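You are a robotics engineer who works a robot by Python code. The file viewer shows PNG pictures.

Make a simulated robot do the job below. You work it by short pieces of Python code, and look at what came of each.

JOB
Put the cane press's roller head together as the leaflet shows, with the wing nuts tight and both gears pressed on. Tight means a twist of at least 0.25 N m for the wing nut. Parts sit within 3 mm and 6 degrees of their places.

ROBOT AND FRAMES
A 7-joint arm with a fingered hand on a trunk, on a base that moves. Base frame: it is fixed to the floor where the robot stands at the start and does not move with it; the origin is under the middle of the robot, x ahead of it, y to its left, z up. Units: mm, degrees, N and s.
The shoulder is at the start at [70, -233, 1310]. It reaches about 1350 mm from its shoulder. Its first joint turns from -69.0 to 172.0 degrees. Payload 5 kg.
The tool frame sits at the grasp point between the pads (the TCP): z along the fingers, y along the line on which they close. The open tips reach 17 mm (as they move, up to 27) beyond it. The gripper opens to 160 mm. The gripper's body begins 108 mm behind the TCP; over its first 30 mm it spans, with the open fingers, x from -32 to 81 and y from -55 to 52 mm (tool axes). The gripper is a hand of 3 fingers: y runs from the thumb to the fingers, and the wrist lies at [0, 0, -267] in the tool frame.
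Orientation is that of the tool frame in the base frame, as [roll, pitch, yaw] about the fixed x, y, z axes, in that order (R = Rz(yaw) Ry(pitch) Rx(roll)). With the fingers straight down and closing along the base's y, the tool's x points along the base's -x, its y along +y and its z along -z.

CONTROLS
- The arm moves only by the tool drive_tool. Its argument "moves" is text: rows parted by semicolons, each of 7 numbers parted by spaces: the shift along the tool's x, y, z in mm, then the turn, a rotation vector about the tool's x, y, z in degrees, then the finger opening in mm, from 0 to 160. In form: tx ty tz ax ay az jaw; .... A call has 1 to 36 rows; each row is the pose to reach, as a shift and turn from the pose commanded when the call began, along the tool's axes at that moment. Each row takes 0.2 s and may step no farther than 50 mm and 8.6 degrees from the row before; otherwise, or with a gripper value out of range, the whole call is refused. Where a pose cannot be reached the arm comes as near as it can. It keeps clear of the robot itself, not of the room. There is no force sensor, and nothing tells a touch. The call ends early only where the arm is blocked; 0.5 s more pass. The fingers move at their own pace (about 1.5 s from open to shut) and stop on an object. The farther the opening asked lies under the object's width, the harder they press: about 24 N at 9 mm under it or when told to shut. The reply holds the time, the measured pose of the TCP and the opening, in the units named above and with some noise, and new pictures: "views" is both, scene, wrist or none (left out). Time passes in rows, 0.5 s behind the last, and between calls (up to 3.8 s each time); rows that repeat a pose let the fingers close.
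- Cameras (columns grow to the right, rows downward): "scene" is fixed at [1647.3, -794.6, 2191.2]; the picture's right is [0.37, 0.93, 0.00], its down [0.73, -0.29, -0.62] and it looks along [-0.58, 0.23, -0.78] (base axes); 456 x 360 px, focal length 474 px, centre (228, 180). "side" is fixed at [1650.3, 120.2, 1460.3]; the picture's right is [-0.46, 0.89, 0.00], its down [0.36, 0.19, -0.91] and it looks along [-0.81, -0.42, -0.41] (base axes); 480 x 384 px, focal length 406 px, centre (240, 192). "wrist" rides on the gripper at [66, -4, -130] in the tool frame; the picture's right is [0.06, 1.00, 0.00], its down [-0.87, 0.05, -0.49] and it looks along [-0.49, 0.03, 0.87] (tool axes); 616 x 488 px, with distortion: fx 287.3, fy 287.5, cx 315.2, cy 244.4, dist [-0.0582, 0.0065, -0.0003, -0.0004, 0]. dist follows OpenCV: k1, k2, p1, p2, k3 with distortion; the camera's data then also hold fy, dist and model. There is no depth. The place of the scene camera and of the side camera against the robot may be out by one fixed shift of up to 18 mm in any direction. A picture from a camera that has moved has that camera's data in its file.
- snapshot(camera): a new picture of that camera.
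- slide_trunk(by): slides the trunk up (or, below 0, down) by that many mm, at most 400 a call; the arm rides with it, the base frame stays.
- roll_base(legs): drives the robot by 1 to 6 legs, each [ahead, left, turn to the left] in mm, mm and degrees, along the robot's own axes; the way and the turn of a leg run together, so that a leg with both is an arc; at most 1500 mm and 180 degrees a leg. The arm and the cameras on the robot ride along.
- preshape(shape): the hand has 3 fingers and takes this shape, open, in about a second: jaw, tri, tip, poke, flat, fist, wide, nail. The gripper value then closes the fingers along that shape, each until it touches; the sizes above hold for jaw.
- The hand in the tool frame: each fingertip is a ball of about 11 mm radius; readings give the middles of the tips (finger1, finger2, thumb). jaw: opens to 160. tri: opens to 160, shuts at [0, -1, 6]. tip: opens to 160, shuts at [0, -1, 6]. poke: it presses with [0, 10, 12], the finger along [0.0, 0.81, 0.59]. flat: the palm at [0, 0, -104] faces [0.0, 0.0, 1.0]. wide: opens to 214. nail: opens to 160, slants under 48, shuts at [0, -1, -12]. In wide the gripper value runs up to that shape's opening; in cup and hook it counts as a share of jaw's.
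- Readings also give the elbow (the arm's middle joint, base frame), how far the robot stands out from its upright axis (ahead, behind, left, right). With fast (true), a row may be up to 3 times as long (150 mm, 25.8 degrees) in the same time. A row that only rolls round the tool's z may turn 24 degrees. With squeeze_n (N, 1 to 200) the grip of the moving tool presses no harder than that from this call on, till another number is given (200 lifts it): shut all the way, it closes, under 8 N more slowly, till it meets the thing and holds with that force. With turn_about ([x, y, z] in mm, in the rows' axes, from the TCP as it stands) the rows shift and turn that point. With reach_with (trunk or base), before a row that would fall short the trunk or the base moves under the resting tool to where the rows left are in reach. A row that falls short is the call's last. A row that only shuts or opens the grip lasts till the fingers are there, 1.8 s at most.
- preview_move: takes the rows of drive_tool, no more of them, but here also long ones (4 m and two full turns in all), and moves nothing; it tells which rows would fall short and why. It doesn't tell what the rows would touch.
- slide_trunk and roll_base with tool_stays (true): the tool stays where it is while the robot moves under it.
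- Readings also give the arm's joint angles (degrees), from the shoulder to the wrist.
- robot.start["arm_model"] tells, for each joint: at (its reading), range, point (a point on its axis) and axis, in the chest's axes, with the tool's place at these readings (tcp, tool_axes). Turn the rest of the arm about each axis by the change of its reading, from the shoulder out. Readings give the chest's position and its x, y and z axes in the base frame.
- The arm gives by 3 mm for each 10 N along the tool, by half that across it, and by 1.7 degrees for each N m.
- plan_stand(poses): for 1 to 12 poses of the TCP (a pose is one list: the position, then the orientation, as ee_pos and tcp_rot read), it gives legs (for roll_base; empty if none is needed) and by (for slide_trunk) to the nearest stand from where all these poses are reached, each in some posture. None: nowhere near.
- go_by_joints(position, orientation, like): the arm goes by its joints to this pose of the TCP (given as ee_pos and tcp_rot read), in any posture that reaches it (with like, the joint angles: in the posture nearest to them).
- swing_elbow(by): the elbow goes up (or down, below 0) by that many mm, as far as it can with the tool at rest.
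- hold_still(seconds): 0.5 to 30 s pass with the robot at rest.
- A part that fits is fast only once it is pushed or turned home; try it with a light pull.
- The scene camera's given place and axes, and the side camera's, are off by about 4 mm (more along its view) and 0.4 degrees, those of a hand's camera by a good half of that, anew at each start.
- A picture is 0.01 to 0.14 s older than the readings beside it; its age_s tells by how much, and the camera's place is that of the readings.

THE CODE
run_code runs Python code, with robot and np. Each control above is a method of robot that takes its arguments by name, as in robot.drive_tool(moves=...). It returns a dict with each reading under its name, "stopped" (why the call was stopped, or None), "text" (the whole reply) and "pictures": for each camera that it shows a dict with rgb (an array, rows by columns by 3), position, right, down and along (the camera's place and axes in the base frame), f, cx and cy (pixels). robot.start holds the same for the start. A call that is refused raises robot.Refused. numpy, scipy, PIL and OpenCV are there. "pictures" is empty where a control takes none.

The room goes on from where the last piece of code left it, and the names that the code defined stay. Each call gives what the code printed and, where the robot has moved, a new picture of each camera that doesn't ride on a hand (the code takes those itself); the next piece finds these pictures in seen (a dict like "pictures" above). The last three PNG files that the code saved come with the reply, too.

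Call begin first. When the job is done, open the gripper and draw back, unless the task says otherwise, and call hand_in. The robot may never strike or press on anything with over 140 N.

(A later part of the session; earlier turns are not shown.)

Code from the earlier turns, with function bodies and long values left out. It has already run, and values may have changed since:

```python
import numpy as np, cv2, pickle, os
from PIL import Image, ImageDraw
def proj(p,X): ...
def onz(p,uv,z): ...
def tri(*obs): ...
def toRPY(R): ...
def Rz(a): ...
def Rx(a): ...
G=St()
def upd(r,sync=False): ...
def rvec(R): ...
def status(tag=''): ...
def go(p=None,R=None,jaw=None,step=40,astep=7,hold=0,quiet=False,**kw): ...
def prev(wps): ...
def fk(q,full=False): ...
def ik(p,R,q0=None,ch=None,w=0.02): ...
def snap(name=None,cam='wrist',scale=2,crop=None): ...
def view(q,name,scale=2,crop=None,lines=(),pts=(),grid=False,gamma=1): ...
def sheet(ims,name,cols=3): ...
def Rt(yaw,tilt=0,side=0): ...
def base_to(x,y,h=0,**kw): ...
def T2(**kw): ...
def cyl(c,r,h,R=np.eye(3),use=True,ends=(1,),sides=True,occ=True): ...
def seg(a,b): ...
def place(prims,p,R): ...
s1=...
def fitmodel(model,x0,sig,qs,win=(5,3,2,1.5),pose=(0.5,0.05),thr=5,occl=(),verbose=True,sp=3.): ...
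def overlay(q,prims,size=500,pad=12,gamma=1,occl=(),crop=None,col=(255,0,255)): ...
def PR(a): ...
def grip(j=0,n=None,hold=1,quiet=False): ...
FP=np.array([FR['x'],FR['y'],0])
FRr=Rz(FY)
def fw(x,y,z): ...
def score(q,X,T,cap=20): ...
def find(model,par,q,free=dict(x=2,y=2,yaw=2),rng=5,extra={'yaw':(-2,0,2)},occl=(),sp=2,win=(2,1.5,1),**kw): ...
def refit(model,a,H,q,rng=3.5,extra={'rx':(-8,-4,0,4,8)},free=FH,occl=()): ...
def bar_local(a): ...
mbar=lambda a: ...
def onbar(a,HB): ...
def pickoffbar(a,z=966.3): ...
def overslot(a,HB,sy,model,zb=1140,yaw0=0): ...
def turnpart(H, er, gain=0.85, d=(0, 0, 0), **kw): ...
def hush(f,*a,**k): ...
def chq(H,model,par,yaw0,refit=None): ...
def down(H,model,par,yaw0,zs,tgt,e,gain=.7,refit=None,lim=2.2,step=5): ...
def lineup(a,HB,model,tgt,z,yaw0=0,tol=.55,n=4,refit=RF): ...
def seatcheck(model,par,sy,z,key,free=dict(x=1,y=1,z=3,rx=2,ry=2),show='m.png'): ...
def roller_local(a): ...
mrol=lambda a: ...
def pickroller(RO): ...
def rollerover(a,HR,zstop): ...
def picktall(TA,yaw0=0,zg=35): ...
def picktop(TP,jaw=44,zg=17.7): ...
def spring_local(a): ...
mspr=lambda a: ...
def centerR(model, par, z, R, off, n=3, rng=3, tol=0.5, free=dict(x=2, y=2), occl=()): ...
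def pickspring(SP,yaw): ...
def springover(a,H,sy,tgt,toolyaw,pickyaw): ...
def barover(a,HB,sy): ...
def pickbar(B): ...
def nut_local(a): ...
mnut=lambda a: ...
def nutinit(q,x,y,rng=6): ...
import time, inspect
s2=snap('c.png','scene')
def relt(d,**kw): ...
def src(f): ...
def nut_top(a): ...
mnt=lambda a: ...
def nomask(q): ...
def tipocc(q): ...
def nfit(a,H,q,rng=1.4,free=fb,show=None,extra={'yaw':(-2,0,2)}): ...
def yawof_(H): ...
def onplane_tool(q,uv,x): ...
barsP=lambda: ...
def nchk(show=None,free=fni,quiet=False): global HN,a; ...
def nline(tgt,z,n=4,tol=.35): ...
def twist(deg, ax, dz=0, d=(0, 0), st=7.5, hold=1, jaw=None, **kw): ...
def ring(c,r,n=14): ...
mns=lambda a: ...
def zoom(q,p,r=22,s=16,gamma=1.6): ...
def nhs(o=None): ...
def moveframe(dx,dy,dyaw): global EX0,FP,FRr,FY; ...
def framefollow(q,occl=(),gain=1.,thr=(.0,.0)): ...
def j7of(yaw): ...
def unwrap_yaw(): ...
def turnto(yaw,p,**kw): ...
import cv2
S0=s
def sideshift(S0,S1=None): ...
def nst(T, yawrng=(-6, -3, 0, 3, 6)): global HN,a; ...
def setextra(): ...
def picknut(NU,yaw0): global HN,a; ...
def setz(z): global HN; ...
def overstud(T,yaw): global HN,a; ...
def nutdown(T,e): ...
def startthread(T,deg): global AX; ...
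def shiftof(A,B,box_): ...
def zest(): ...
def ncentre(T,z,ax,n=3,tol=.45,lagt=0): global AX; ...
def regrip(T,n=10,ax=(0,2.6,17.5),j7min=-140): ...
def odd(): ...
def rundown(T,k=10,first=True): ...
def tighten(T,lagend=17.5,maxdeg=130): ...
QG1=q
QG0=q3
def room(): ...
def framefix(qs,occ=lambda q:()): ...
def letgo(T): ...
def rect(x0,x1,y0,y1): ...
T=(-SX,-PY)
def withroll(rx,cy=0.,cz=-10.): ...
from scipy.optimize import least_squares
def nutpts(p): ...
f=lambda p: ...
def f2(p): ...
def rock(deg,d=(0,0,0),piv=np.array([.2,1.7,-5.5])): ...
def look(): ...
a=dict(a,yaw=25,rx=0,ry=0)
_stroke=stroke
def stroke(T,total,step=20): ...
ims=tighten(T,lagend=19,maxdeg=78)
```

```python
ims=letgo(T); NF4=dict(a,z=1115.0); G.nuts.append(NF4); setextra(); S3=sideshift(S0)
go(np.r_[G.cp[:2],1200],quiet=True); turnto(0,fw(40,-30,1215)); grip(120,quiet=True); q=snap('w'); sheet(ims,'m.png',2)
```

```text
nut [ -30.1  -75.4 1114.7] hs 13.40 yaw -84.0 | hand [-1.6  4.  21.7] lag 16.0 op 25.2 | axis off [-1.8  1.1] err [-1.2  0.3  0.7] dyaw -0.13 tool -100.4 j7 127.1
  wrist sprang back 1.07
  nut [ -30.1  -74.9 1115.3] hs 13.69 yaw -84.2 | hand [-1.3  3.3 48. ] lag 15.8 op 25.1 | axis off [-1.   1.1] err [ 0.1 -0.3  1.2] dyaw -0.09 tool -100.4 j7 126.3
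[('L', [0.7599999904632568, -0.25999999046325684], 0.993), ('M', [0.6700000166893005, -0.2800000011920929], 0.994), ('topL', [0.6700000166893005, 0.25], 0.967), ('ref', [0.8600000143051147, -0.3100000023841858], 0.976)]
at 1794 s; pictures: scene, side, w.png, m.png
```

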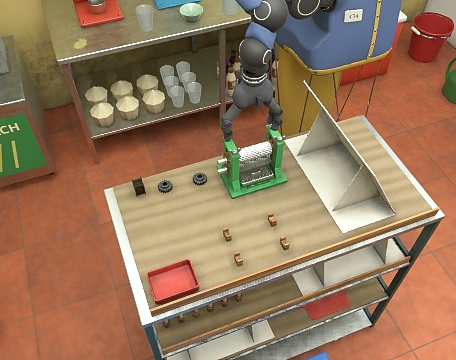

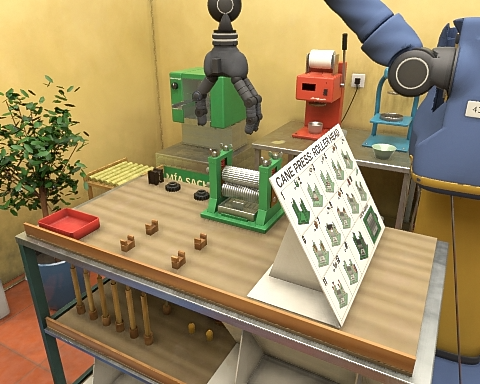

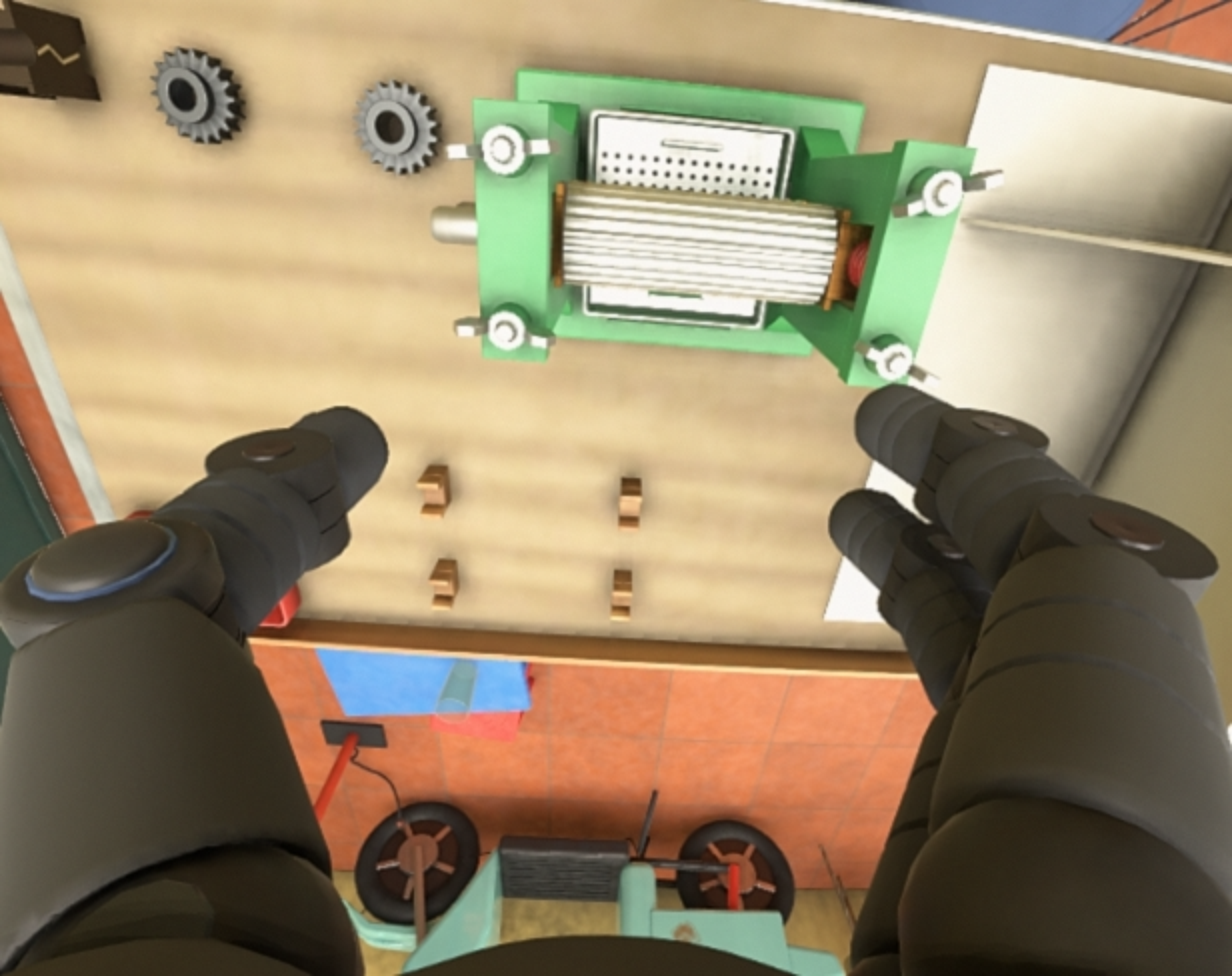

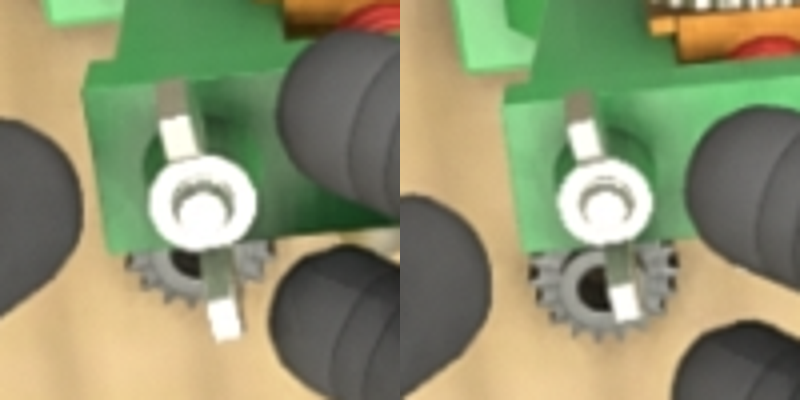

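```python
go([735,-565,1200],quiet=True); go([740,-570,1040],Rt(0),hold=1,quiet=True); qa=snap()
go([735,-690,1070],Rt(0),hold=1,quiet=True); qb=snap('w')
go([690,-700,1070],Rt(-60),hold=1,quiet=True); qc=snap('w2')
view(qa,'m.png',3,crop=[130,20,500,200],gamma=.8)
```

```text
at 1801 s; pictures: scene, side, w.png, w2.png, m.png
```

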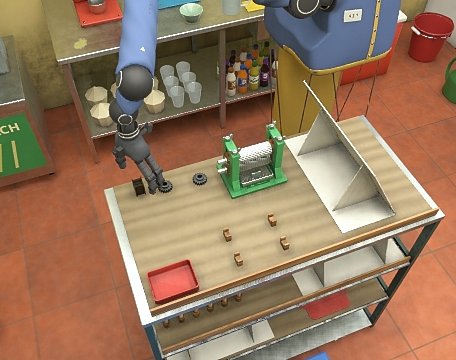

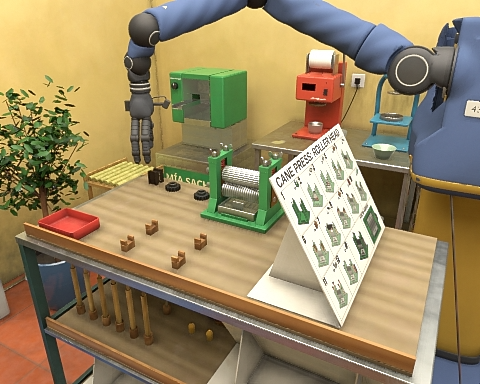

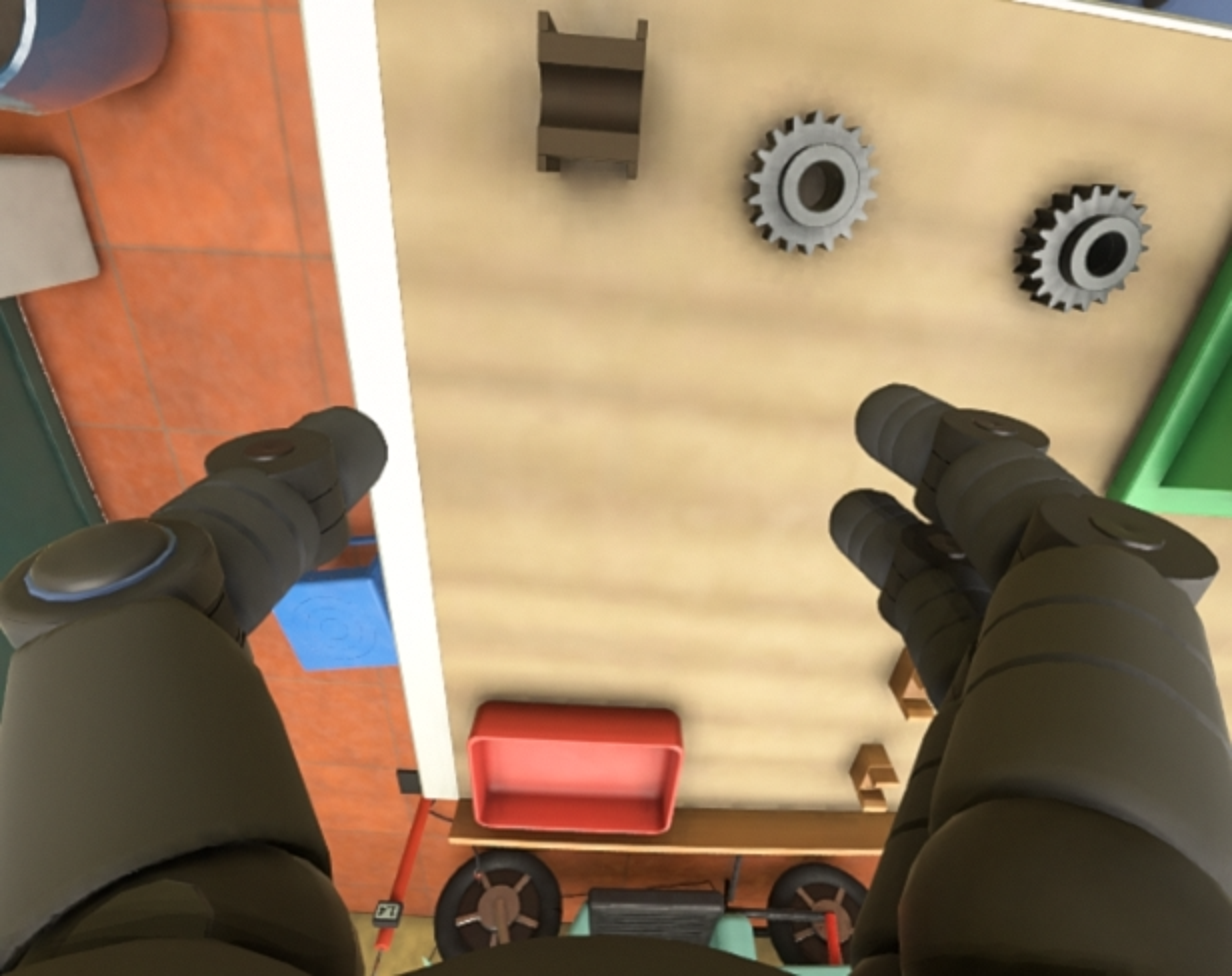

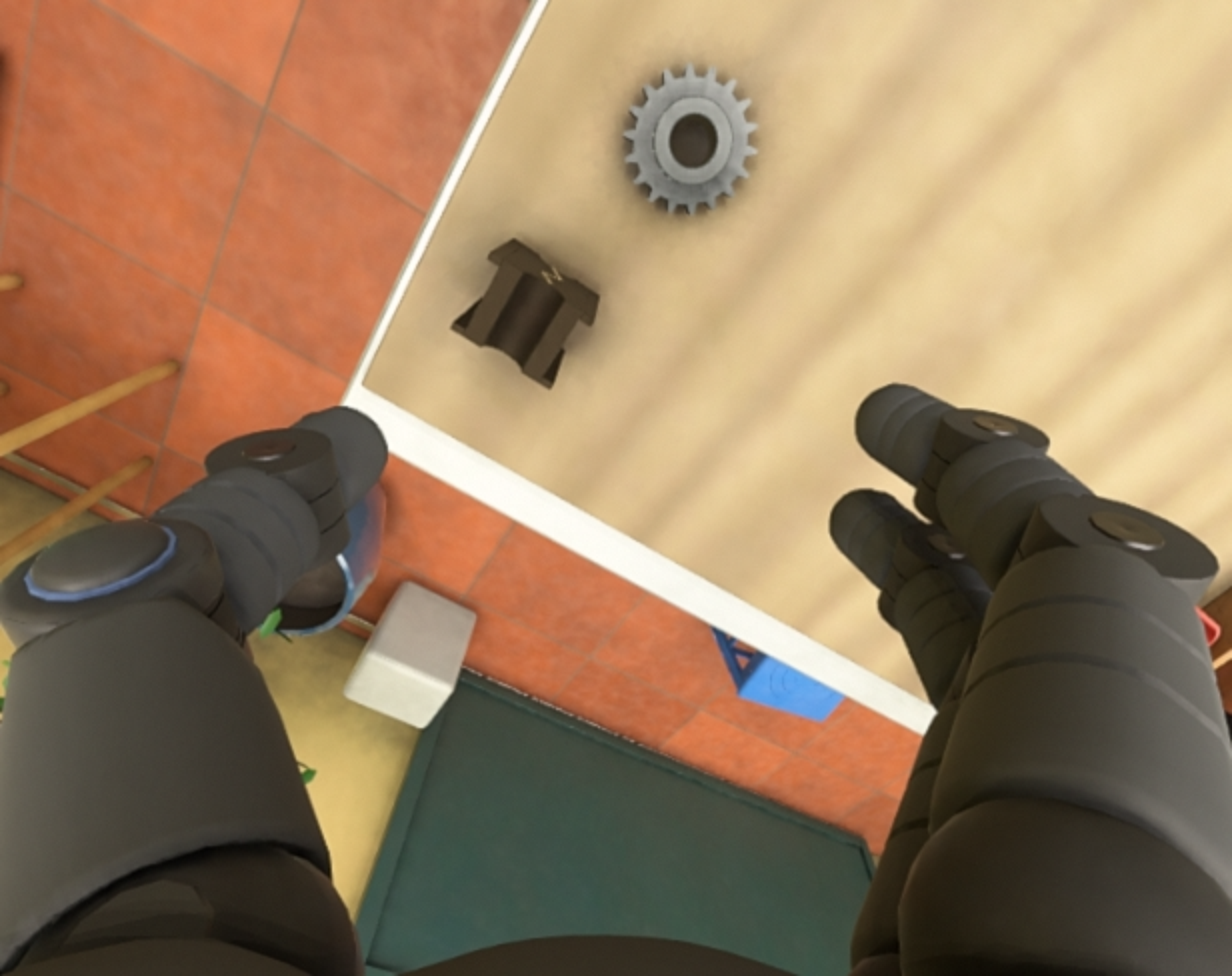

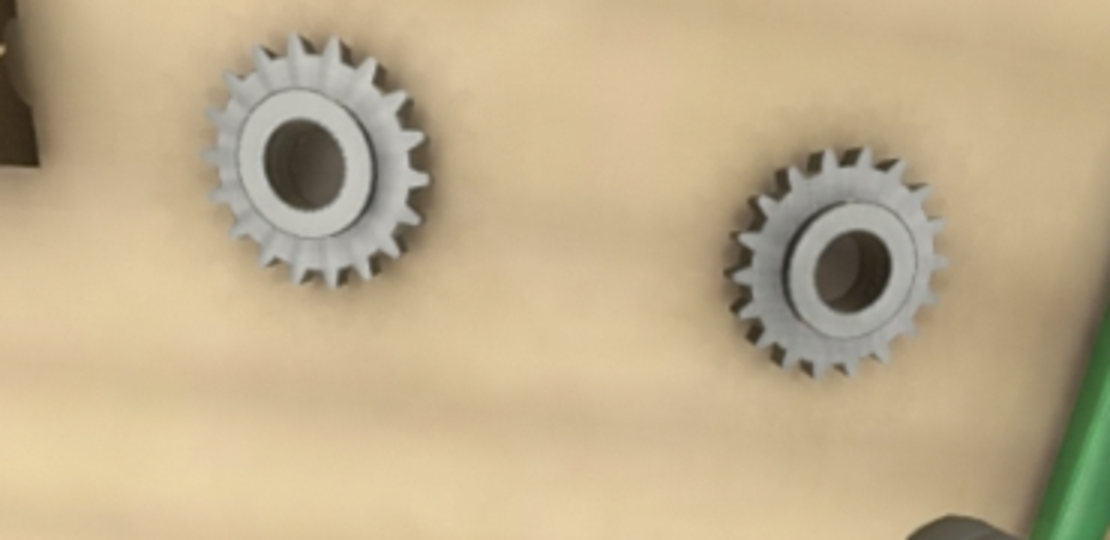

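```python
def gear_local(a,low=True):
    pr=[cyl([0,0,(a['H']+a['h'])/2],a['rh'],(a['H']-a['h'])/2,ends=(1,),sides=False),cyl([0,0,a['H']/2],a['rb'],a['H']/2,ends=(1,),sides=False,occ=False),cyl([0,0,a['h']/2-.05],a['rr']-.3,a['h']/2-.05,use=False)]
    for k in range(18):
        R=Rz(20*k); P=[R@np.array(p) for p in([a['rr']+.3,-a['wr'],a['h']],[a['rt'],-a['wt'],a['h']],[a['rt'],a['wt'],a['h']],[a['rr']+.3,a['wr'],a['h']])]
        pr+=[seg(P[0],P[1]),seg(P[2],P[3]),seg(P[1],P[2])]
    return pr
mgear=lambda a: place(gear_local(a),*PR(a))
G0=dict(z=946.,H=20.,h=12.,rh=14.,rb=8.2,rr=21.,rt=25.,wr=2.,wt=.6)
GE1=dict(G0,x=683.5,y=-505.5,yaw=0); GE2=dict(G0,x=669.5,y=-622,yaw=0)
for g,q_ in((GE1,qa),(GE2,qa)):
    g.update(find(mgear,g,q_,rng=4.2,extra={'yaw':tuple(range(-10,10,2))},sp=1.5))
def two(p):
    c={k:p[k] for k in G0}
    return mgear(dict(c,x=p['x1'],y=p['y1'],yaw=p['a1']))+mgear(dict(c,x=p['x2'],y=p['y2'],yaw=p['a2']))
p0=dict(G0,x1=GE1['x'],y1=GE1['y'],a1=GE1['yaw'],x2=GE2['x'],y2=GE2['y'],a2=GE2['yaw'])
p,oq=fitmodel(two,p0,dict(H=2,h=2,rh=1,rb=1,rr=1,rt=1,wr=.5,wt=.3,x1=2,y1=2,a1=2,x2=2,y2=2,a2=2),[qa,qb,qc,QG1,QG0],win=(3,2,1.5,1),pose=(.8,.08),sp=1.5)
sheet([overlay(oq[0],mgear(dict({k:p[k] for k in G0},x=p['x1'],y=p['y1'],yaw=p['a1'])),500),overlay(oq[3],mgear(dict({k:p[k] for k in G0},x=p['x1'],y=p['y1'],yaw=p['a1'])),500),overlay(oq[3],mgear(dict({k:p[k] for k in G0},x=p['x2'],y=p['y2'],yaw=p['a2'])),500)],'m.png',3)
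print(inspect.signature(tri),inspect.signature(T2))
```

```text
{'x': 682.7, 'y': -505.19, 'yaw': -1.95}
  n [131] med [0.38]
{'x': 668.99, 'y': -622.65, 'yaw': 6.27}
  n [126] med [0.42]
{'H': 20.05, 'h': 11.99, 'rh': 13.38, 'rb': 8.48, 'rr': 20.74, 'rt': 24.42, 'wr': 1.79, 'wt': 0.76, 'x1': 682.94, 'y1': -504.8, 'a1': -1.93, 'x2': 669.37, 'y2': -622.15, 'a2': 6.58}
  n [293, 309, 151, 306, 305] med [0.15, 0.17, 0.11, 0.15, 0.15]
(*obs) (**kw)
at 1801 s; pictures: m.png
```

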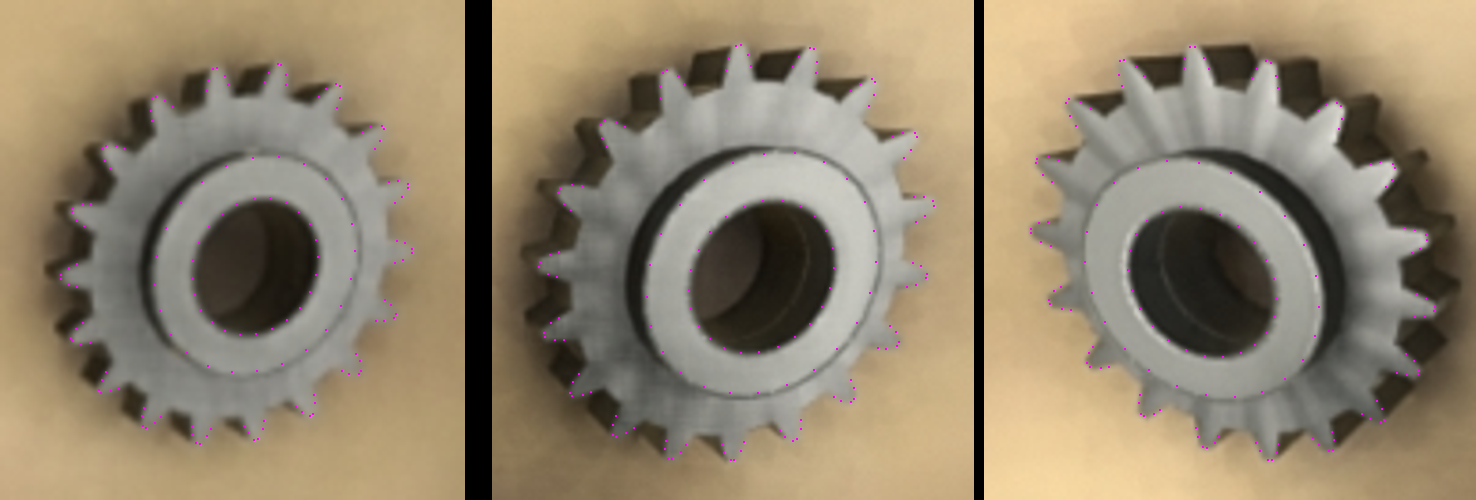

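```python
G0.update({k:p[k] for k in G0}); GE1=dict(G0,x=p['x1'],y=p['y1'],yaw=p['a1']); GE2=dict(G0,x=p['x2'],y=p['y2'],yaw=p['a2'])
for nm,u,v in (('A',(543,11),(452,326)),('B',(646,19),(488,256)),('C',(634,177),(590,325)),('D',(540,168),(549,388))):
    print(nm,tri((qb,np.array(u)/2),(qc,np.array(v)/2)))
# hand in profile for the side camera
go([760,-560,1150],Rt(-60),quiet=True,hold=1); q=snap(); s1=snap(None,'side'); P1=q['P'].copy()
go([760,-560,1150],Rt(30),quiet=True,hold=1); s2=snap(None,'side')
from PIL import Image, ImageDraw
def prof(s):
    right=np.array(s['right']); right[2]=0; right/=np.linalg.norm(right)
    us=np.arange(-130,130,.5); zs=np.arange(380,-40,-.5); X=P1+us[None,:,None]*right+zs[:,None,None]*np.array([0,0,1.])
    uv=np.array(proj(s,X.reshape(-1,3))).reshape(len(zs),len(us),2).astype(np.float32)
    im=Image.fromarray((255*(cv2.remap(s['rgb'],uv[...,0],uv[...,1],cv2.INTER_CUBIC)/255.)**.7).astype(np.uint8)); d=ImageDraw.Draw(im)
    for u in range(-100,101,50): d.line([(2*(u+130),0),(2*(u+130),840)],fill=(255,0,255),width=1)
    for z in range(0,381,50): d.line([(0,2*(380-z)),(12,2*(380-z))],fill=(255,255,0)); d.text((14,2*(380-z)-5),str(z),fill=(255,255,0))
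    return im
sheet([prof(s1),prof(s2)],'m.png',2)
am=robot.start['arm_model']; print(am); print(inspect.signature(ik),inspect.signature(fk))
```

```text
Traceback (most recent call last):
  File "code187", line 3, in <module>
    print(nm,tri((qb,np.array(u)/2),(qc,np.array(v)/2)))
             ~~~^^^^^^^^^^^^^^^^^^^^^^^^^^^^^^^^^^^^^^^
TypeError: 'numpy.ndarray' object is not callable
at 1801 s; pictures: none, as the robot has not moved
```

```python
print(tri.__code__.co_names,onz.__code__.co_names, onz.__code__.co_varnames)
def ray(p,uv):
    K=np.array([[p['f'],0,p['cx']],[0,p.get('fy',p['f']),p['cy']],[0,0,1.]]); D=np.array(p.get('dist',[0,0,0,0,0]),float)
    x=cv2.undistortPoints(np.array(uv,float).reshape(-1,1,2),K,D).reshape(2)
    d=x[0]*np.array(p['right'])+x[1]*np.array(p['down'])+np.array(p['along']); return d/np.linalg.norm(d)
X=np.array([700,-650,960.]); uv=np.array(proj(qb,X)).ravel(); d=X-np.array(qb['position']); print(d/np.linalg.norm(d),ray(qb,uv))
def tri2(*obs):
    A=np.zeros((3,3)); B=np.zeros(3)
    for p_,uv in obs: d=ray(p_,uv); M=np.eye(3)-np.outer(d,d); A+=M; B+=M@np.array(p_['position'])
    return np.linalg.solve(A,B)
for nm,u,v in (('A',(543,11),(452,326)),('B',(646,19),(488,256)),('C',(634,177),(590,325)),('D',(540,168),(549,388))):
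    print(nm,tri2((qb,np.array(u)/2),(qc,np.array(v)/2)).round(1))
go([760,-560,1150],Rt(-60),quiet=True,hold=1); q=snap(); s1=snap(None,'side'); P1=q['P'].copy()
go([760,-560,1150],Rt(30),quiet=True,hold=1); s2=snap(None,'side')
from PIL import Image, ImageDraw
def prof(s):
    al=P1-np.array(s['position']); right=np.cross(al,[0,0,1.]); right/=np.linalg.norm(right)
    us=np.arange(-130,130,.5); zs=np.arange(380,-40,-.5); X=P1+us[None,:,None]*right+zs[:,None,None]*np.array([0,0,1.])
    uv=np.array(proj(s,X.reshape(-1,3))).reshape(len(zs),len(us),2).astype(np.float32)
    im=Image.fromarray((255*(cv2.remap(s['rgb'],uv[...,0],uv[...,1],cv2.INTER_CUBIC)/255.)**.7).astype(np.uint8)); d=ImageDraw.Draw(im)
    for u in range(-100,101,50): d.line([(2*(u+130),0),(2*(u+130),840)],fill=(255,0,255),width=1)
    for z in range(0,381,50): d.line([(0,2*(380-z)),(12,2*(380-z))],fill=(255,255,0)); d.text((14,2*(380-z)-5),str(z),fill=(255,255,0))
    return im
sheet([prof(s1),prof(s2)],'m.png',2)
am=robot.start['arm_model']; print(am); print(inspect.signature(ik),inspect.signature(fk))
```

```text
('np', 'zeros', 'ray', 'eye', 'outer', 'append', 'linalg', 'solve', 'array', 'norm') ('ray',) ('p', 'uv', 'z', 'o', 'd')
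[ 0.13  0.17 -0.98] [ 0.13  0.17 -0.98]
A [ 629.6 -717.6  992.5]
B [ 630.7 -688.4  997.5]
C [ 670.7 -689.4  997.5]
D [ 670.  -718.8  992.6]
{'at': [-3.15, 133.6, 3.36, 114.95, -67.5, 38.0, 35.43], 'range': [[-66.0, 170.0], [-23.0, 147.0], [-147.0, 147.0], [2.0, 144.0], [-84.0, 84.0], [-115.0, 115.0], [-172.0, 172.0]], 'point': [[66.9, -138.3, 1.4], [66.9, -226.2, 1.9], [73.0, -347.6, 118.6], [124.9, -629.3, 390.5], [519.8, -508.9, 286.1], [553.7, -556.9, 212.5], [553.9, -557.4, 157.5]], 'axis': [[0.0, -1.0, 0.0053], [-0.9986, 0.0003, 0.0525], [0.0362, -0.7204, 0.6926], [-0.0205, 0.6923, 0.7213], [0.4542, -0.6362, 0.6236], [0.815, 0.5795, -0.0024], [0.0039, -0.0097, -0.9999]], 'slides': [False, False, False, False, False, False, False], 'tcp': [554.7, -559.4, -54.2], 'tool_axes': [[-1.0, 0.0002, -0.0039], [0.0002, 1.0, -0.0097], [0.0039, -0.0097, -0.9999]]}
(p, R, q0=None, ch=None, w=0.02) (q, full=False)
at 1806 s; pictures: scene, side, m.png
```

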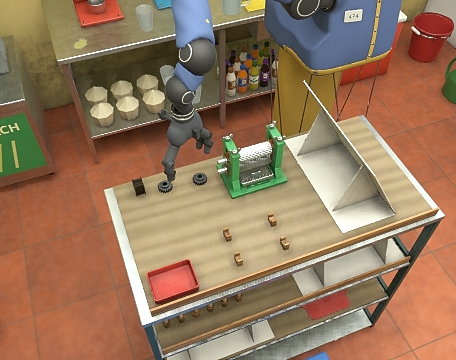

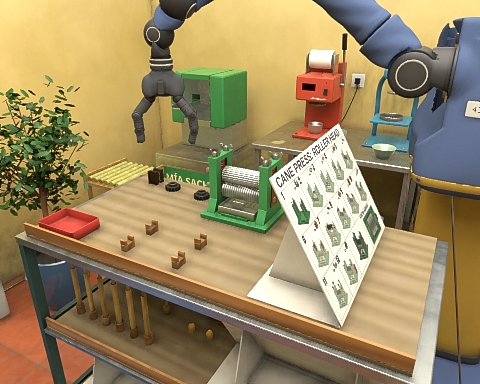

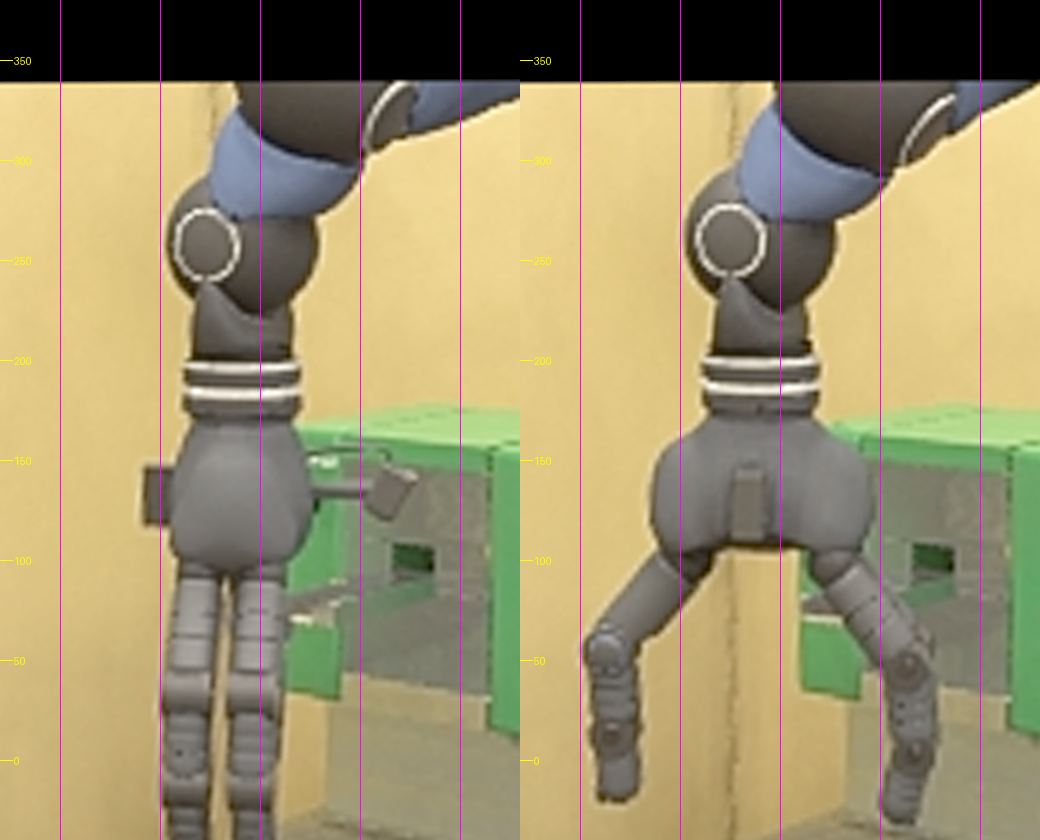

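```python
sc=snap(None,'scene')
for nm,uv in (('grey stand foot',(52,174)),('counter leg L',(96,161)),('counter leg M',(223,125)),('table leg',(150,359))): print(nm,np.round(np.array(onz(sc,np.array(uv,float),0.)).ravel()))
RH=lambda roll=0: np.array([[0,1,0],[0,0,1],[1,0,0.]]).copy() if False else FRr@np.column_stack([[0,0,1.],[1,0,0],[0,1,0]])@Rz(roll)
print(toRPY(RH()))
print(fk(np.array(G.L['joint angles']),True)); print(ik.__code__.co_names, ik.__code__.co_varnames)
print(ik(G.cp,G.cR), G.L['joint angles'], G.L['chest position'], G.L['elbow'])
```

```text
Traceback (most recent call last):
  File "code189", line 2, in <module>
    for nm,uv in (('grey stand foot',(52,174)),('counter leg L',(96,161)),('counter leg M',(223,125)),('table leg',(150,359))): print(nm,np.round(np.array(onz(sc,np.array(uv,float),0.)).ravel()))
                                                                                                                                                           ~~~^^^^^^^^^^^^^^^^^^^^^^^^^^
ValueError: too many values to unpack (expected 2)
at 1806 s; pictures: none, as the robot has not moved
```

```python
_rd=ray
def ray(p,uv): return np.array(p['position'],float),_rd(p,uv)
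for nm,uv in (('grey stand foot',(52,174)),('counter leg L',(96,161)),('counter leg M',(223,125))): print(nm,np.round(np.array(onz(sc,np.array(uv,float),0.)).ravel()))
RH=lambda roll=0: FRr@np.column_stack([[0,0,1.],[1,0,0],[0,1,0]])@Rz(roll)
print(toRPY(RH()))
print(fk(np.array(G.L['joint angles']),True)); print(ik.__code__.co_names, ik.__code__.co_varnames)
print(ik(G.cp,G.cR), G.L['joint angles'], G.L['chest position'], G.L['elbow'])
```

```text
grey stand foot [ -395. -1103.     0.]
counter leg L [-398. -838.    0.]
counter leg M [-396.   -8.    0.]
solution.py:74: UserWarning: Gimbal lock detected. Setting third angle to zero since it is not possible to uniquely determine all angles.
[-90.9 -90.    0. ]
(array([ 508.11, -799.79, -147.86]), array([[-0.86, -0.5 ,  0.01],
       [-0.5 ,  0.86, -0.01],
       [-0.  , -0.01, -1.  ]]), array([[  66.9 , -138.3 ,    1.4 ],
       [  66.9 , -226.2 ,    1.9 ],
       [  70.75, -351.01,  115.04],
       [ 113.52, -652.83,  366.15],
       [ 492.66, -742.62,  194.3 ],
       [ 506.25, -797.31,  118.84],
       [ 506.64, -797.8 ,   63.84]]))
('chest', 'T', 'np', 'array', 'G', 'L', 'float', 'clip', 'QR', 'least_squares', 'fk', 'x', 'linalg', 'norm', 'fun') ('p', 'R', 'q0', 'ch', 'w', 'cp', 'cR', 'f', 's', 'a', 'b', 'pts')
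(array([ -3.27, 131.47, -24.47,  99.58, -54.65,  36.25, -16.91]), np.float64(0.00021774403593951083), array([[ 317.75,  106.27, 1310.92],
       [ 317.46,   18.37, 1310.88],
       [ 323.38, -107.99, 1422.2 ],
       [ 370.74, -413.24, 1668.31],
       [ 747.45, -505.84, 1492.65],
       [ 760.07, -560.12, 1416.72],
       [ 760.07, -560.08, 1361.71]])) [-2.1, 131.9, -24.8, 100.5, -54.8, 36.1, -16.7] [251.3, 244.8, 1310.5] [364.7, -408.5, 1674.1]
at 1806 s; pictures: none, as the robot has not moved
```

```python
import warnings; warnings.filterwarnings('ignore')
QRr=np.array(am['range'])
def ikf(p,R,chest,elev,q0):
    def f(q):
        t,Rr,pts=fk(q,True); fa=pts[4]-pts[5]; fa/=np.linalg.norm(fa)
        return np.r_[t+chest-p,5*rvec(Rr@R.T),(np.degrees(np.arcsin(fa[2]))-elev)*.05]
    s=least_squares(f,np.clip(q0,QRr[:,0]+2.1,QRr[:,1]-2.1),bounds=(QRr[:,0]+2,QRr[:,1]-2)); t,Rr,pts=fk(s.x,True); fa=pts[4]-pts[5]; fa/=np.linalg.norm(fa)
    return s.x,np.linalg.norm(s.fun[:6]),np.degrees(np.arcsin(fa[2])),pts+chest
pL=fw(0,-120,1015)
rs=np.random.RandomState(0)
for xb in (250,):
  for yb in (250,0,-200,-400,-600):
    for zc in (1311,1530):
        out=[]
        for k in range(8):
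            q0=np.array([0,110,0,100,0,60,0.])+rs.randn(7)*[30,30,50,20,50,50,90]
            qq_,e_,el,pts=ikf(pL,RH(),np.array([xb,yb-8,zc]),70,q0)
            if e_<1: out.append((round(el),qq_.round().astype(int).tolist(),pts[3].round().tolist()))
        out.sort(reverse=True); u=[]
        for o_ in out:
            if all(np.abs(np.array(o_[1])-np.array(v[1])).max()>15 for v in u): u.append(o_)
        print(xb,yb,zc,u[:3])
```

```text
250 250 1311 [(69, [-44, 102, -4, 74, -39, 110, 96], [421.0, -534.0, 1372.0]), (-9, [-31, 78, 5, 75, 37, 110, -170], [290.0, -534.0, 1197.0])]
250 250 1530 [(67, [60, 72, -120, 54, -28, 112, 95], [488.0, -508.0, 1416.0])]
250 0 1311 [(50, [120, 99, -145, 107, -28, 76, 128], [277.0, -793.0, 1257.0])]
250 0 1530 [(70, [15, 77, -57, 89, -32, 78, 106], [379.0, -774.0, 1386.0]), (70, [5, 69, -34, 83, -70, 72, 80], [369.0, -753.0, 1319.0])]
250 -200 1311 [(36, [-14, 54, 12, 122, -59, 48, 128], [273.0, -895.0, 993.0])]
250 -200 1530 []
250 -400 1311 [(18, [3, 54, -21, 132, -37, 27, 138], [372.0, -1083.0, 978.0])]
250 -400 1530 [(31, [8, 54, -47, 112, -29, 36, 118], [394.0, -1073.0, 1188.0])]
250 -600 1311 [(4, [41, 47, -74, 131, -10, 6, 142], [593.0, -1225.0, 1017.0])]
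250 -600 1530 [(17, [23, 41, -69, 112, -16, 20, 122], [506.0, -1178.0, 1128.0])]
at 1806 s; pictures: none, as the robot has not moved
```

```python
for xb in (150,250):
  for yb in (180,120,60):
    for zc in (1311,1420,1520):
        row=[]
        for el0 in (50,65,80):
            qq_,e_,el,pts=ikf(pL,RH(),np.array([xb,yb-8,zc]),el0,np.array([-20,95,-20,85,-40,95,100.]))
            mg=np.minimum(qq_-QRr[:,0],QRr[:,1]-qq_).min()
            row.append(f"el{el:.0f} e{e_:.1f} m{mg:.0f} {qq_.round().astype(int).tolist()}")
        print(xb,yb,zc,' | '.join(row))
```

```text
150 180 1311 el50 e0.0 m17 [83, 85, -113, 77, -21, 98, 129] | el65 e0.0 m15 [97, 82, -128, 75, -36, 100, 113] | el76 e0.0 m6 [106, 77, -141, 73, -52, 104, 94]
150 180 1420 el50 e0.0 m16 [57, 79, -96, 69, -13, 99, 129] | el65 e0.0 m14 [69, 77, -109, 68, -28, 101, 113] | el75 e0.0 m11 [79, 73, -123, 65, -44, 104, 94]
150 180 1520 el50 e0.0 m13 [46, 71, -92, 59, -7, 102, 128] | el65 e0.0 m12 [55, 70, -102, 57, -23, 103, 111] | el73 e0.0 m8 [63, 67, -114, 55, -37, 107, 95]
150 120 1311 el50 e0.0 m24 [57, 86, -84, 85, -23, 91, 130] | el65 e0.0 m24 [65, 85, -90, 83, -40, 91, 115] | el80 e0.0 m23 [73, 83, -98, 81, -56, 92, 100]
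150 120 1420 el50 e0.0 m23 [51, 80, -88, 77, -13, 92, 130] | el65 e0.0 m23 [57, 79, -92, 76, -30, 92, 115] | el80 e0.0 m21 [63, 77, -99, 74, -46, 94, 99]
150 120 1520 el50 e0.0 m21 [44, 73, -89, 68, -6, 94, 130] | el65 e0.0 m20 [50, 72, -93, 67, -22, 95, 115] | el80 e0.0 m18 [56, 70, -100, 64, -39, 97, 97]
150 60 1311 el50 e0.0 m32 [21, 85, -44, 92, -27, 83, 130] | el65 e0.0 m33 [19, 82, -37, 90, -48, 82, 114] | el78 e0.0 m8 [20, 77, -30, 85, -76, 79, 94]
150 60 1420 el50 e0.0 m30 [43, 80, -78, 85, -15, 85, 130] | el65 e0.0 m30 [40, 79, -71, 83, -34, 85, 114] | el80 e0.0 m30 [39, 77, -66, 80, -54, 84, 98]
150 60 1520 el50 e0.0 m28 [43, 73, -86, 75, -6, 87, 130] | el65 e0.0 m27 [43, 72, -84, 74, -24, 88, 115] | el80 e0.0 m27 [45, 71, -83, 72, -42, 88, 100]
250 180 1311 el50 e0.0 m18 [39, 94, -75, 87, -15, 97, 129] | el65 e0.0 m17 [7, 94, -42, 86, -31, 98, 114] | el79 e0.0 m14 [-31, 97, -7, 83, -50, 101, 92]
250 180 1420 el50 e0.0 m18 [45, 87, -89, 79, -6, 97, 129] | el65 e0.0 m17 [75, 86, -120, 78, -22, 98, 114] | el79 e0.0 m9 [91, 82, -138, 76, -42, 100, 92]
250 180 1520 el50 e0.0 m16 [35, 79, -86, 69, 0, 99, 129] | el65 e0.0 m15 [47, 78, -98, 69, -16, 100, 113] | el78 e0.0 m13 [61, 76, -115, 67, -35, 102, 92]
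250 120 1311 el70 e0.1 m2 [92, 87, -119, 87, -82, 92, 70] | el70 e0.0 m2 [91, 87, -119, 87, -82, 92, 70] | el80 e0.0 m11 [77, 89, -104, 88, -73, 91, 80]
250 120 1420 el50 e0.0 m24 [26, 88, -70, 87, -6, 91, 130] | el65 e0.0 m24 [37, 87, -78, 86, -24, 91, 115] | el80 e0.0 m24 [49, 86, -88, 85, -41, 91, 100]
250 120 1520 el50 e0.0 m23 [34, 80, -85, 78, 1, 92, 130] | el65 e0.0 m23 [39, 80, -88, 77, -16, 92, 115] | el80 e0.0 m22 [45, 79, -93, 76, -33, 93, 100]
250 60 1311 el75 e0.0 m2 [-21, 74, 13, 95, -82, 75, 90] | el75 e0.0 m2 [-21, 74, 13, 95, -82, 75, 90] | el77 e0.0 m11 [-27, 77, 15, 96, -73, 78, 95]
250 60 1420 el50 e0.0 m31 [6, 87, -48, 94, -8, 84, 130] | el65 e0.0 m32 [-6, 85, -31, 93, -29, 83, 114] | el80 e0.0 m30 [-3, 82, -28, 90, -54, 82, 96]
250 60 1520 el61 e0.0 m2 [27, 72, -63, 75, -82, 83, 62] | el65 e0.0 m7 [27, 73, -63, 76, -77, 83, 66] | el80 e0.0 m25 [27, 76, -66, 80, -59, 84, 82]
at 1806 s; pictures: none, as the robot has not moved
```

```python
go([740,-520,1200],Rt(0),quiet=True); grip(47,quiet=True)
base_to(250,130); r=robot.slide_trunk(by=100); upd(r,True); status(); print(G.L['chest position'])
go([727,-540,1200],Rt(-45),quiet=True); go([727,-540,1170],Rt(-90),hold=1)
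pw=fw(0,-190,1130); print(prev([(pw,Rx(45)@Rt(-90)),(pw,RH()),(fw(0,-190,1015),RH()),(fw(0,-100,1015),RH())]))
```

```text
base t 1812.8 p [ 740.1 -647.9 1200.5] rpy [ 179.9    0.1 -180. ] op 47.7 | err [-1.02 -0.32 -0.34] rot [-0.05 -0.06  0.01] | j [  4 132 -22 105 -62  37  14] 
   xyh [248.4, 124.7, -0.0] chest [250.4, 118.8, 1310.0] [544.0, 280.0, 280.0, 857.0]
 t 1814.6 p [ 740.9 -646.4 1299.7] rpy [ 179.8    0.  -180. ] op 47.7 | err [0. 0. 0.] rot [0. 0. 0.] | j [  4 132 -22 105 -62  37  14] 
[250.8, 118.6, 1410.2]
 t 1818.1 p [ 724.6 -542.4 1169. ] rpy [-180.    -0.3   89.7] op 47.7 | err [-2.4 -2.4 -1. ] rot [ 0.3 -0.  -0.3] | j [  8 117 -17 120 -69  19 118] 
every row is in reach
fingertips at the last pose, as now bent (base frame): [[759.0, -431.0, 1031.0], [759.0, -431.0, 1001.0], [689.0, -431.0, 1015.0]]
at 1818 s; pictures: scene, side
```

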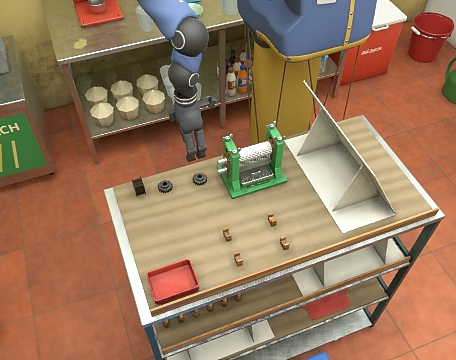

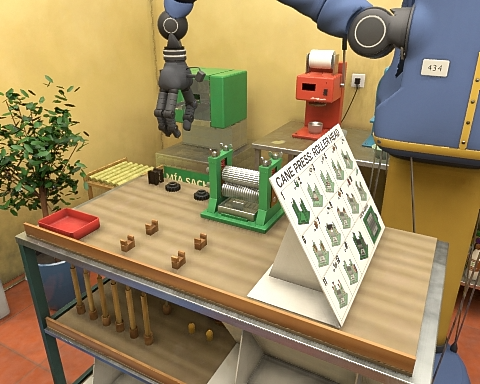

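```python
def armpts():
    ch=np.array(G.L['chest position']); A=np.array(G.L['chest axes']).T; t,R,pts=fk(np.array(G.L['joint angles']),True); return pts@A.T+ch
def clear():
    P=armpts(); fa=P[4]-P[5]; el=np.degrees(np.arcsin(fa[2]/np.linalg.norm(fa)))
    B=np.array([[x,y,997.] for x in np.linspace(629,671,6) for y in np.linspace(-719,-688,5)])
    def dseg(a_,b_): d=b_-a_; t=np.clip((B-a_)@d/(d@d),0,1); return np.linalg.norm(B-a_-t[:,None]*d,axis=1).min()
    print(f'   forearm {el:.0f} deg, wrist {P[5].round()}, gap to block: wrist/link {dseg(P[5],P[4])-40:.0f}, forearm {dseg(P[4],P[3])-50:.0f}, elbow {G.L["elbow"]}')
go(pw,Rx(45)@Rt(-90),astep=6,quiet=True); go(pw,RH(),astep=6,hold=1); clear()
go(fw(0,-190,1075),step=15,hold=1); clear(); q=snap('w')
```

```text
t 1822.3 p [ 723.  -525.6 1130. ] rpy [ 90.1 -89.8 179.2] op 47.7 | err [-1.3  -0.07  0.  ] rot [-0.  -0.2  0.2] | j [-21 100 -17  84 -48 102  94] 
   forearm 77 deg, wrist [ 718. -787. 1136.], gap to block: wrist/link 122, forearm 189, elbow [379.9, -663.6, 1471.5]
 t 1823.9 p [ 724.9 -526.3 1075.9] rpy [  87.4  -89.9 -178.1] op 47.7 | err [ 0.6  -0.77  0.9 ] rot [ 0.  -0.1  0.2] | j [-32  96  -8  82 -35 100 105] 
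   forearm 72 deg, wrist [ 719. -788. 1081.], gap to block: wrist/link 79, forearm 133, elbow [371.4, -665.7, 1432.0]
at 1824 s; pictures: scene, side, w.png
```

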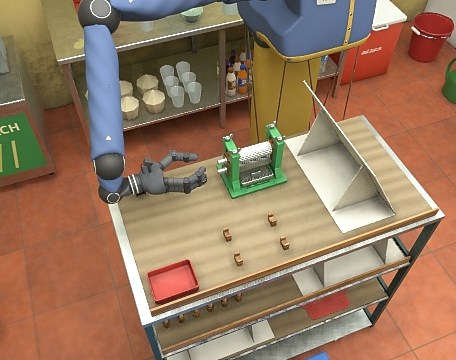

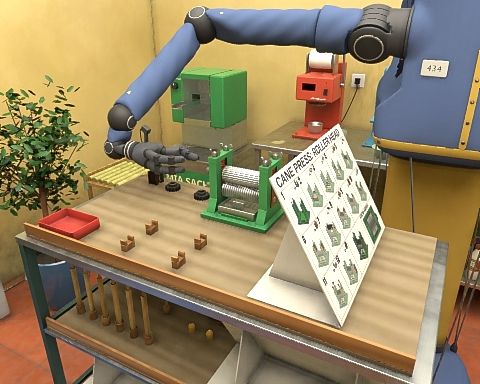

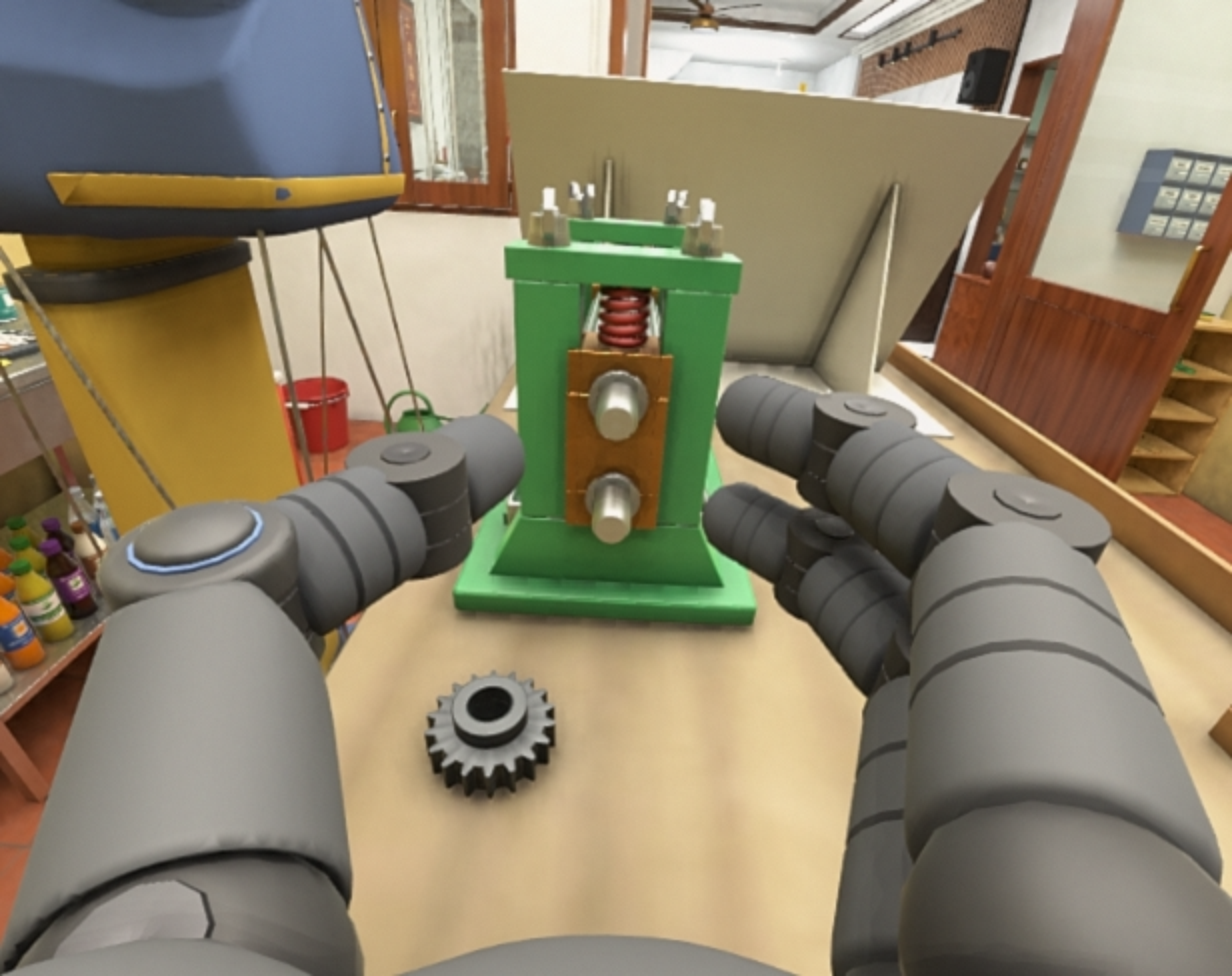

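```python
qs=[q]
go(fw(0,-160,1061),step=12,hold=1,quiet=True); clear(); qs.append(snap())
go(fw(25,-160,1061),step=12,hold=1,quiet=True); qs.append(snap())
go(fw(0,-160,1035),step=12,hold=1,quiet=True); clear()
go(fw(0,-160,1015),step=8,hold=1); clear(); qs.append(snap('w'))
s=snap('s','side',scale=5,crop=[90,110,250,230])
d=framefix(qs); moveframe(d[0],d[1],0); print(FP)
```

```text
forearm 73 deg, wrist [ 720. -757. 1067.], gap to block: wrist/link 54, forearm 114, elbow [360.2, -667.6, 1414.3]
   forearm 58 deg, wrist [ 718. -758. 1042.], gap to block: wrist/link 36, forearm 78, elbow [350.8, -671.5, 1394.7]
 t 1830.7 p [ 724.8 -495.5 1015.2] rpy [   9.5  -89.8 -100.2] op 47.7 | err [0.03 0.03 0.2 ] rot [ 0.2  -0.04  0.2 ] | j [-31  89 -12  84   5  95 142] 
   forearm 37 deg, wrist [ 720. -759. 1020.], gap to block: wrist/link 21, forearm 36, elbow [340.3, -669.2, 1362.6]
[[-0.95 -4.09 -1.53 -0.05]
 [-0.76 -2.2  -2.2  -0.05]
 [-0.09 -2.75 -1.17 -0.13]
 [-1.34 -2.6  -2.37 -0.05]]
[ 726.5  -338.47    0.  ]
at 1831 s; pictures: scene, side, w.png, s.png
```

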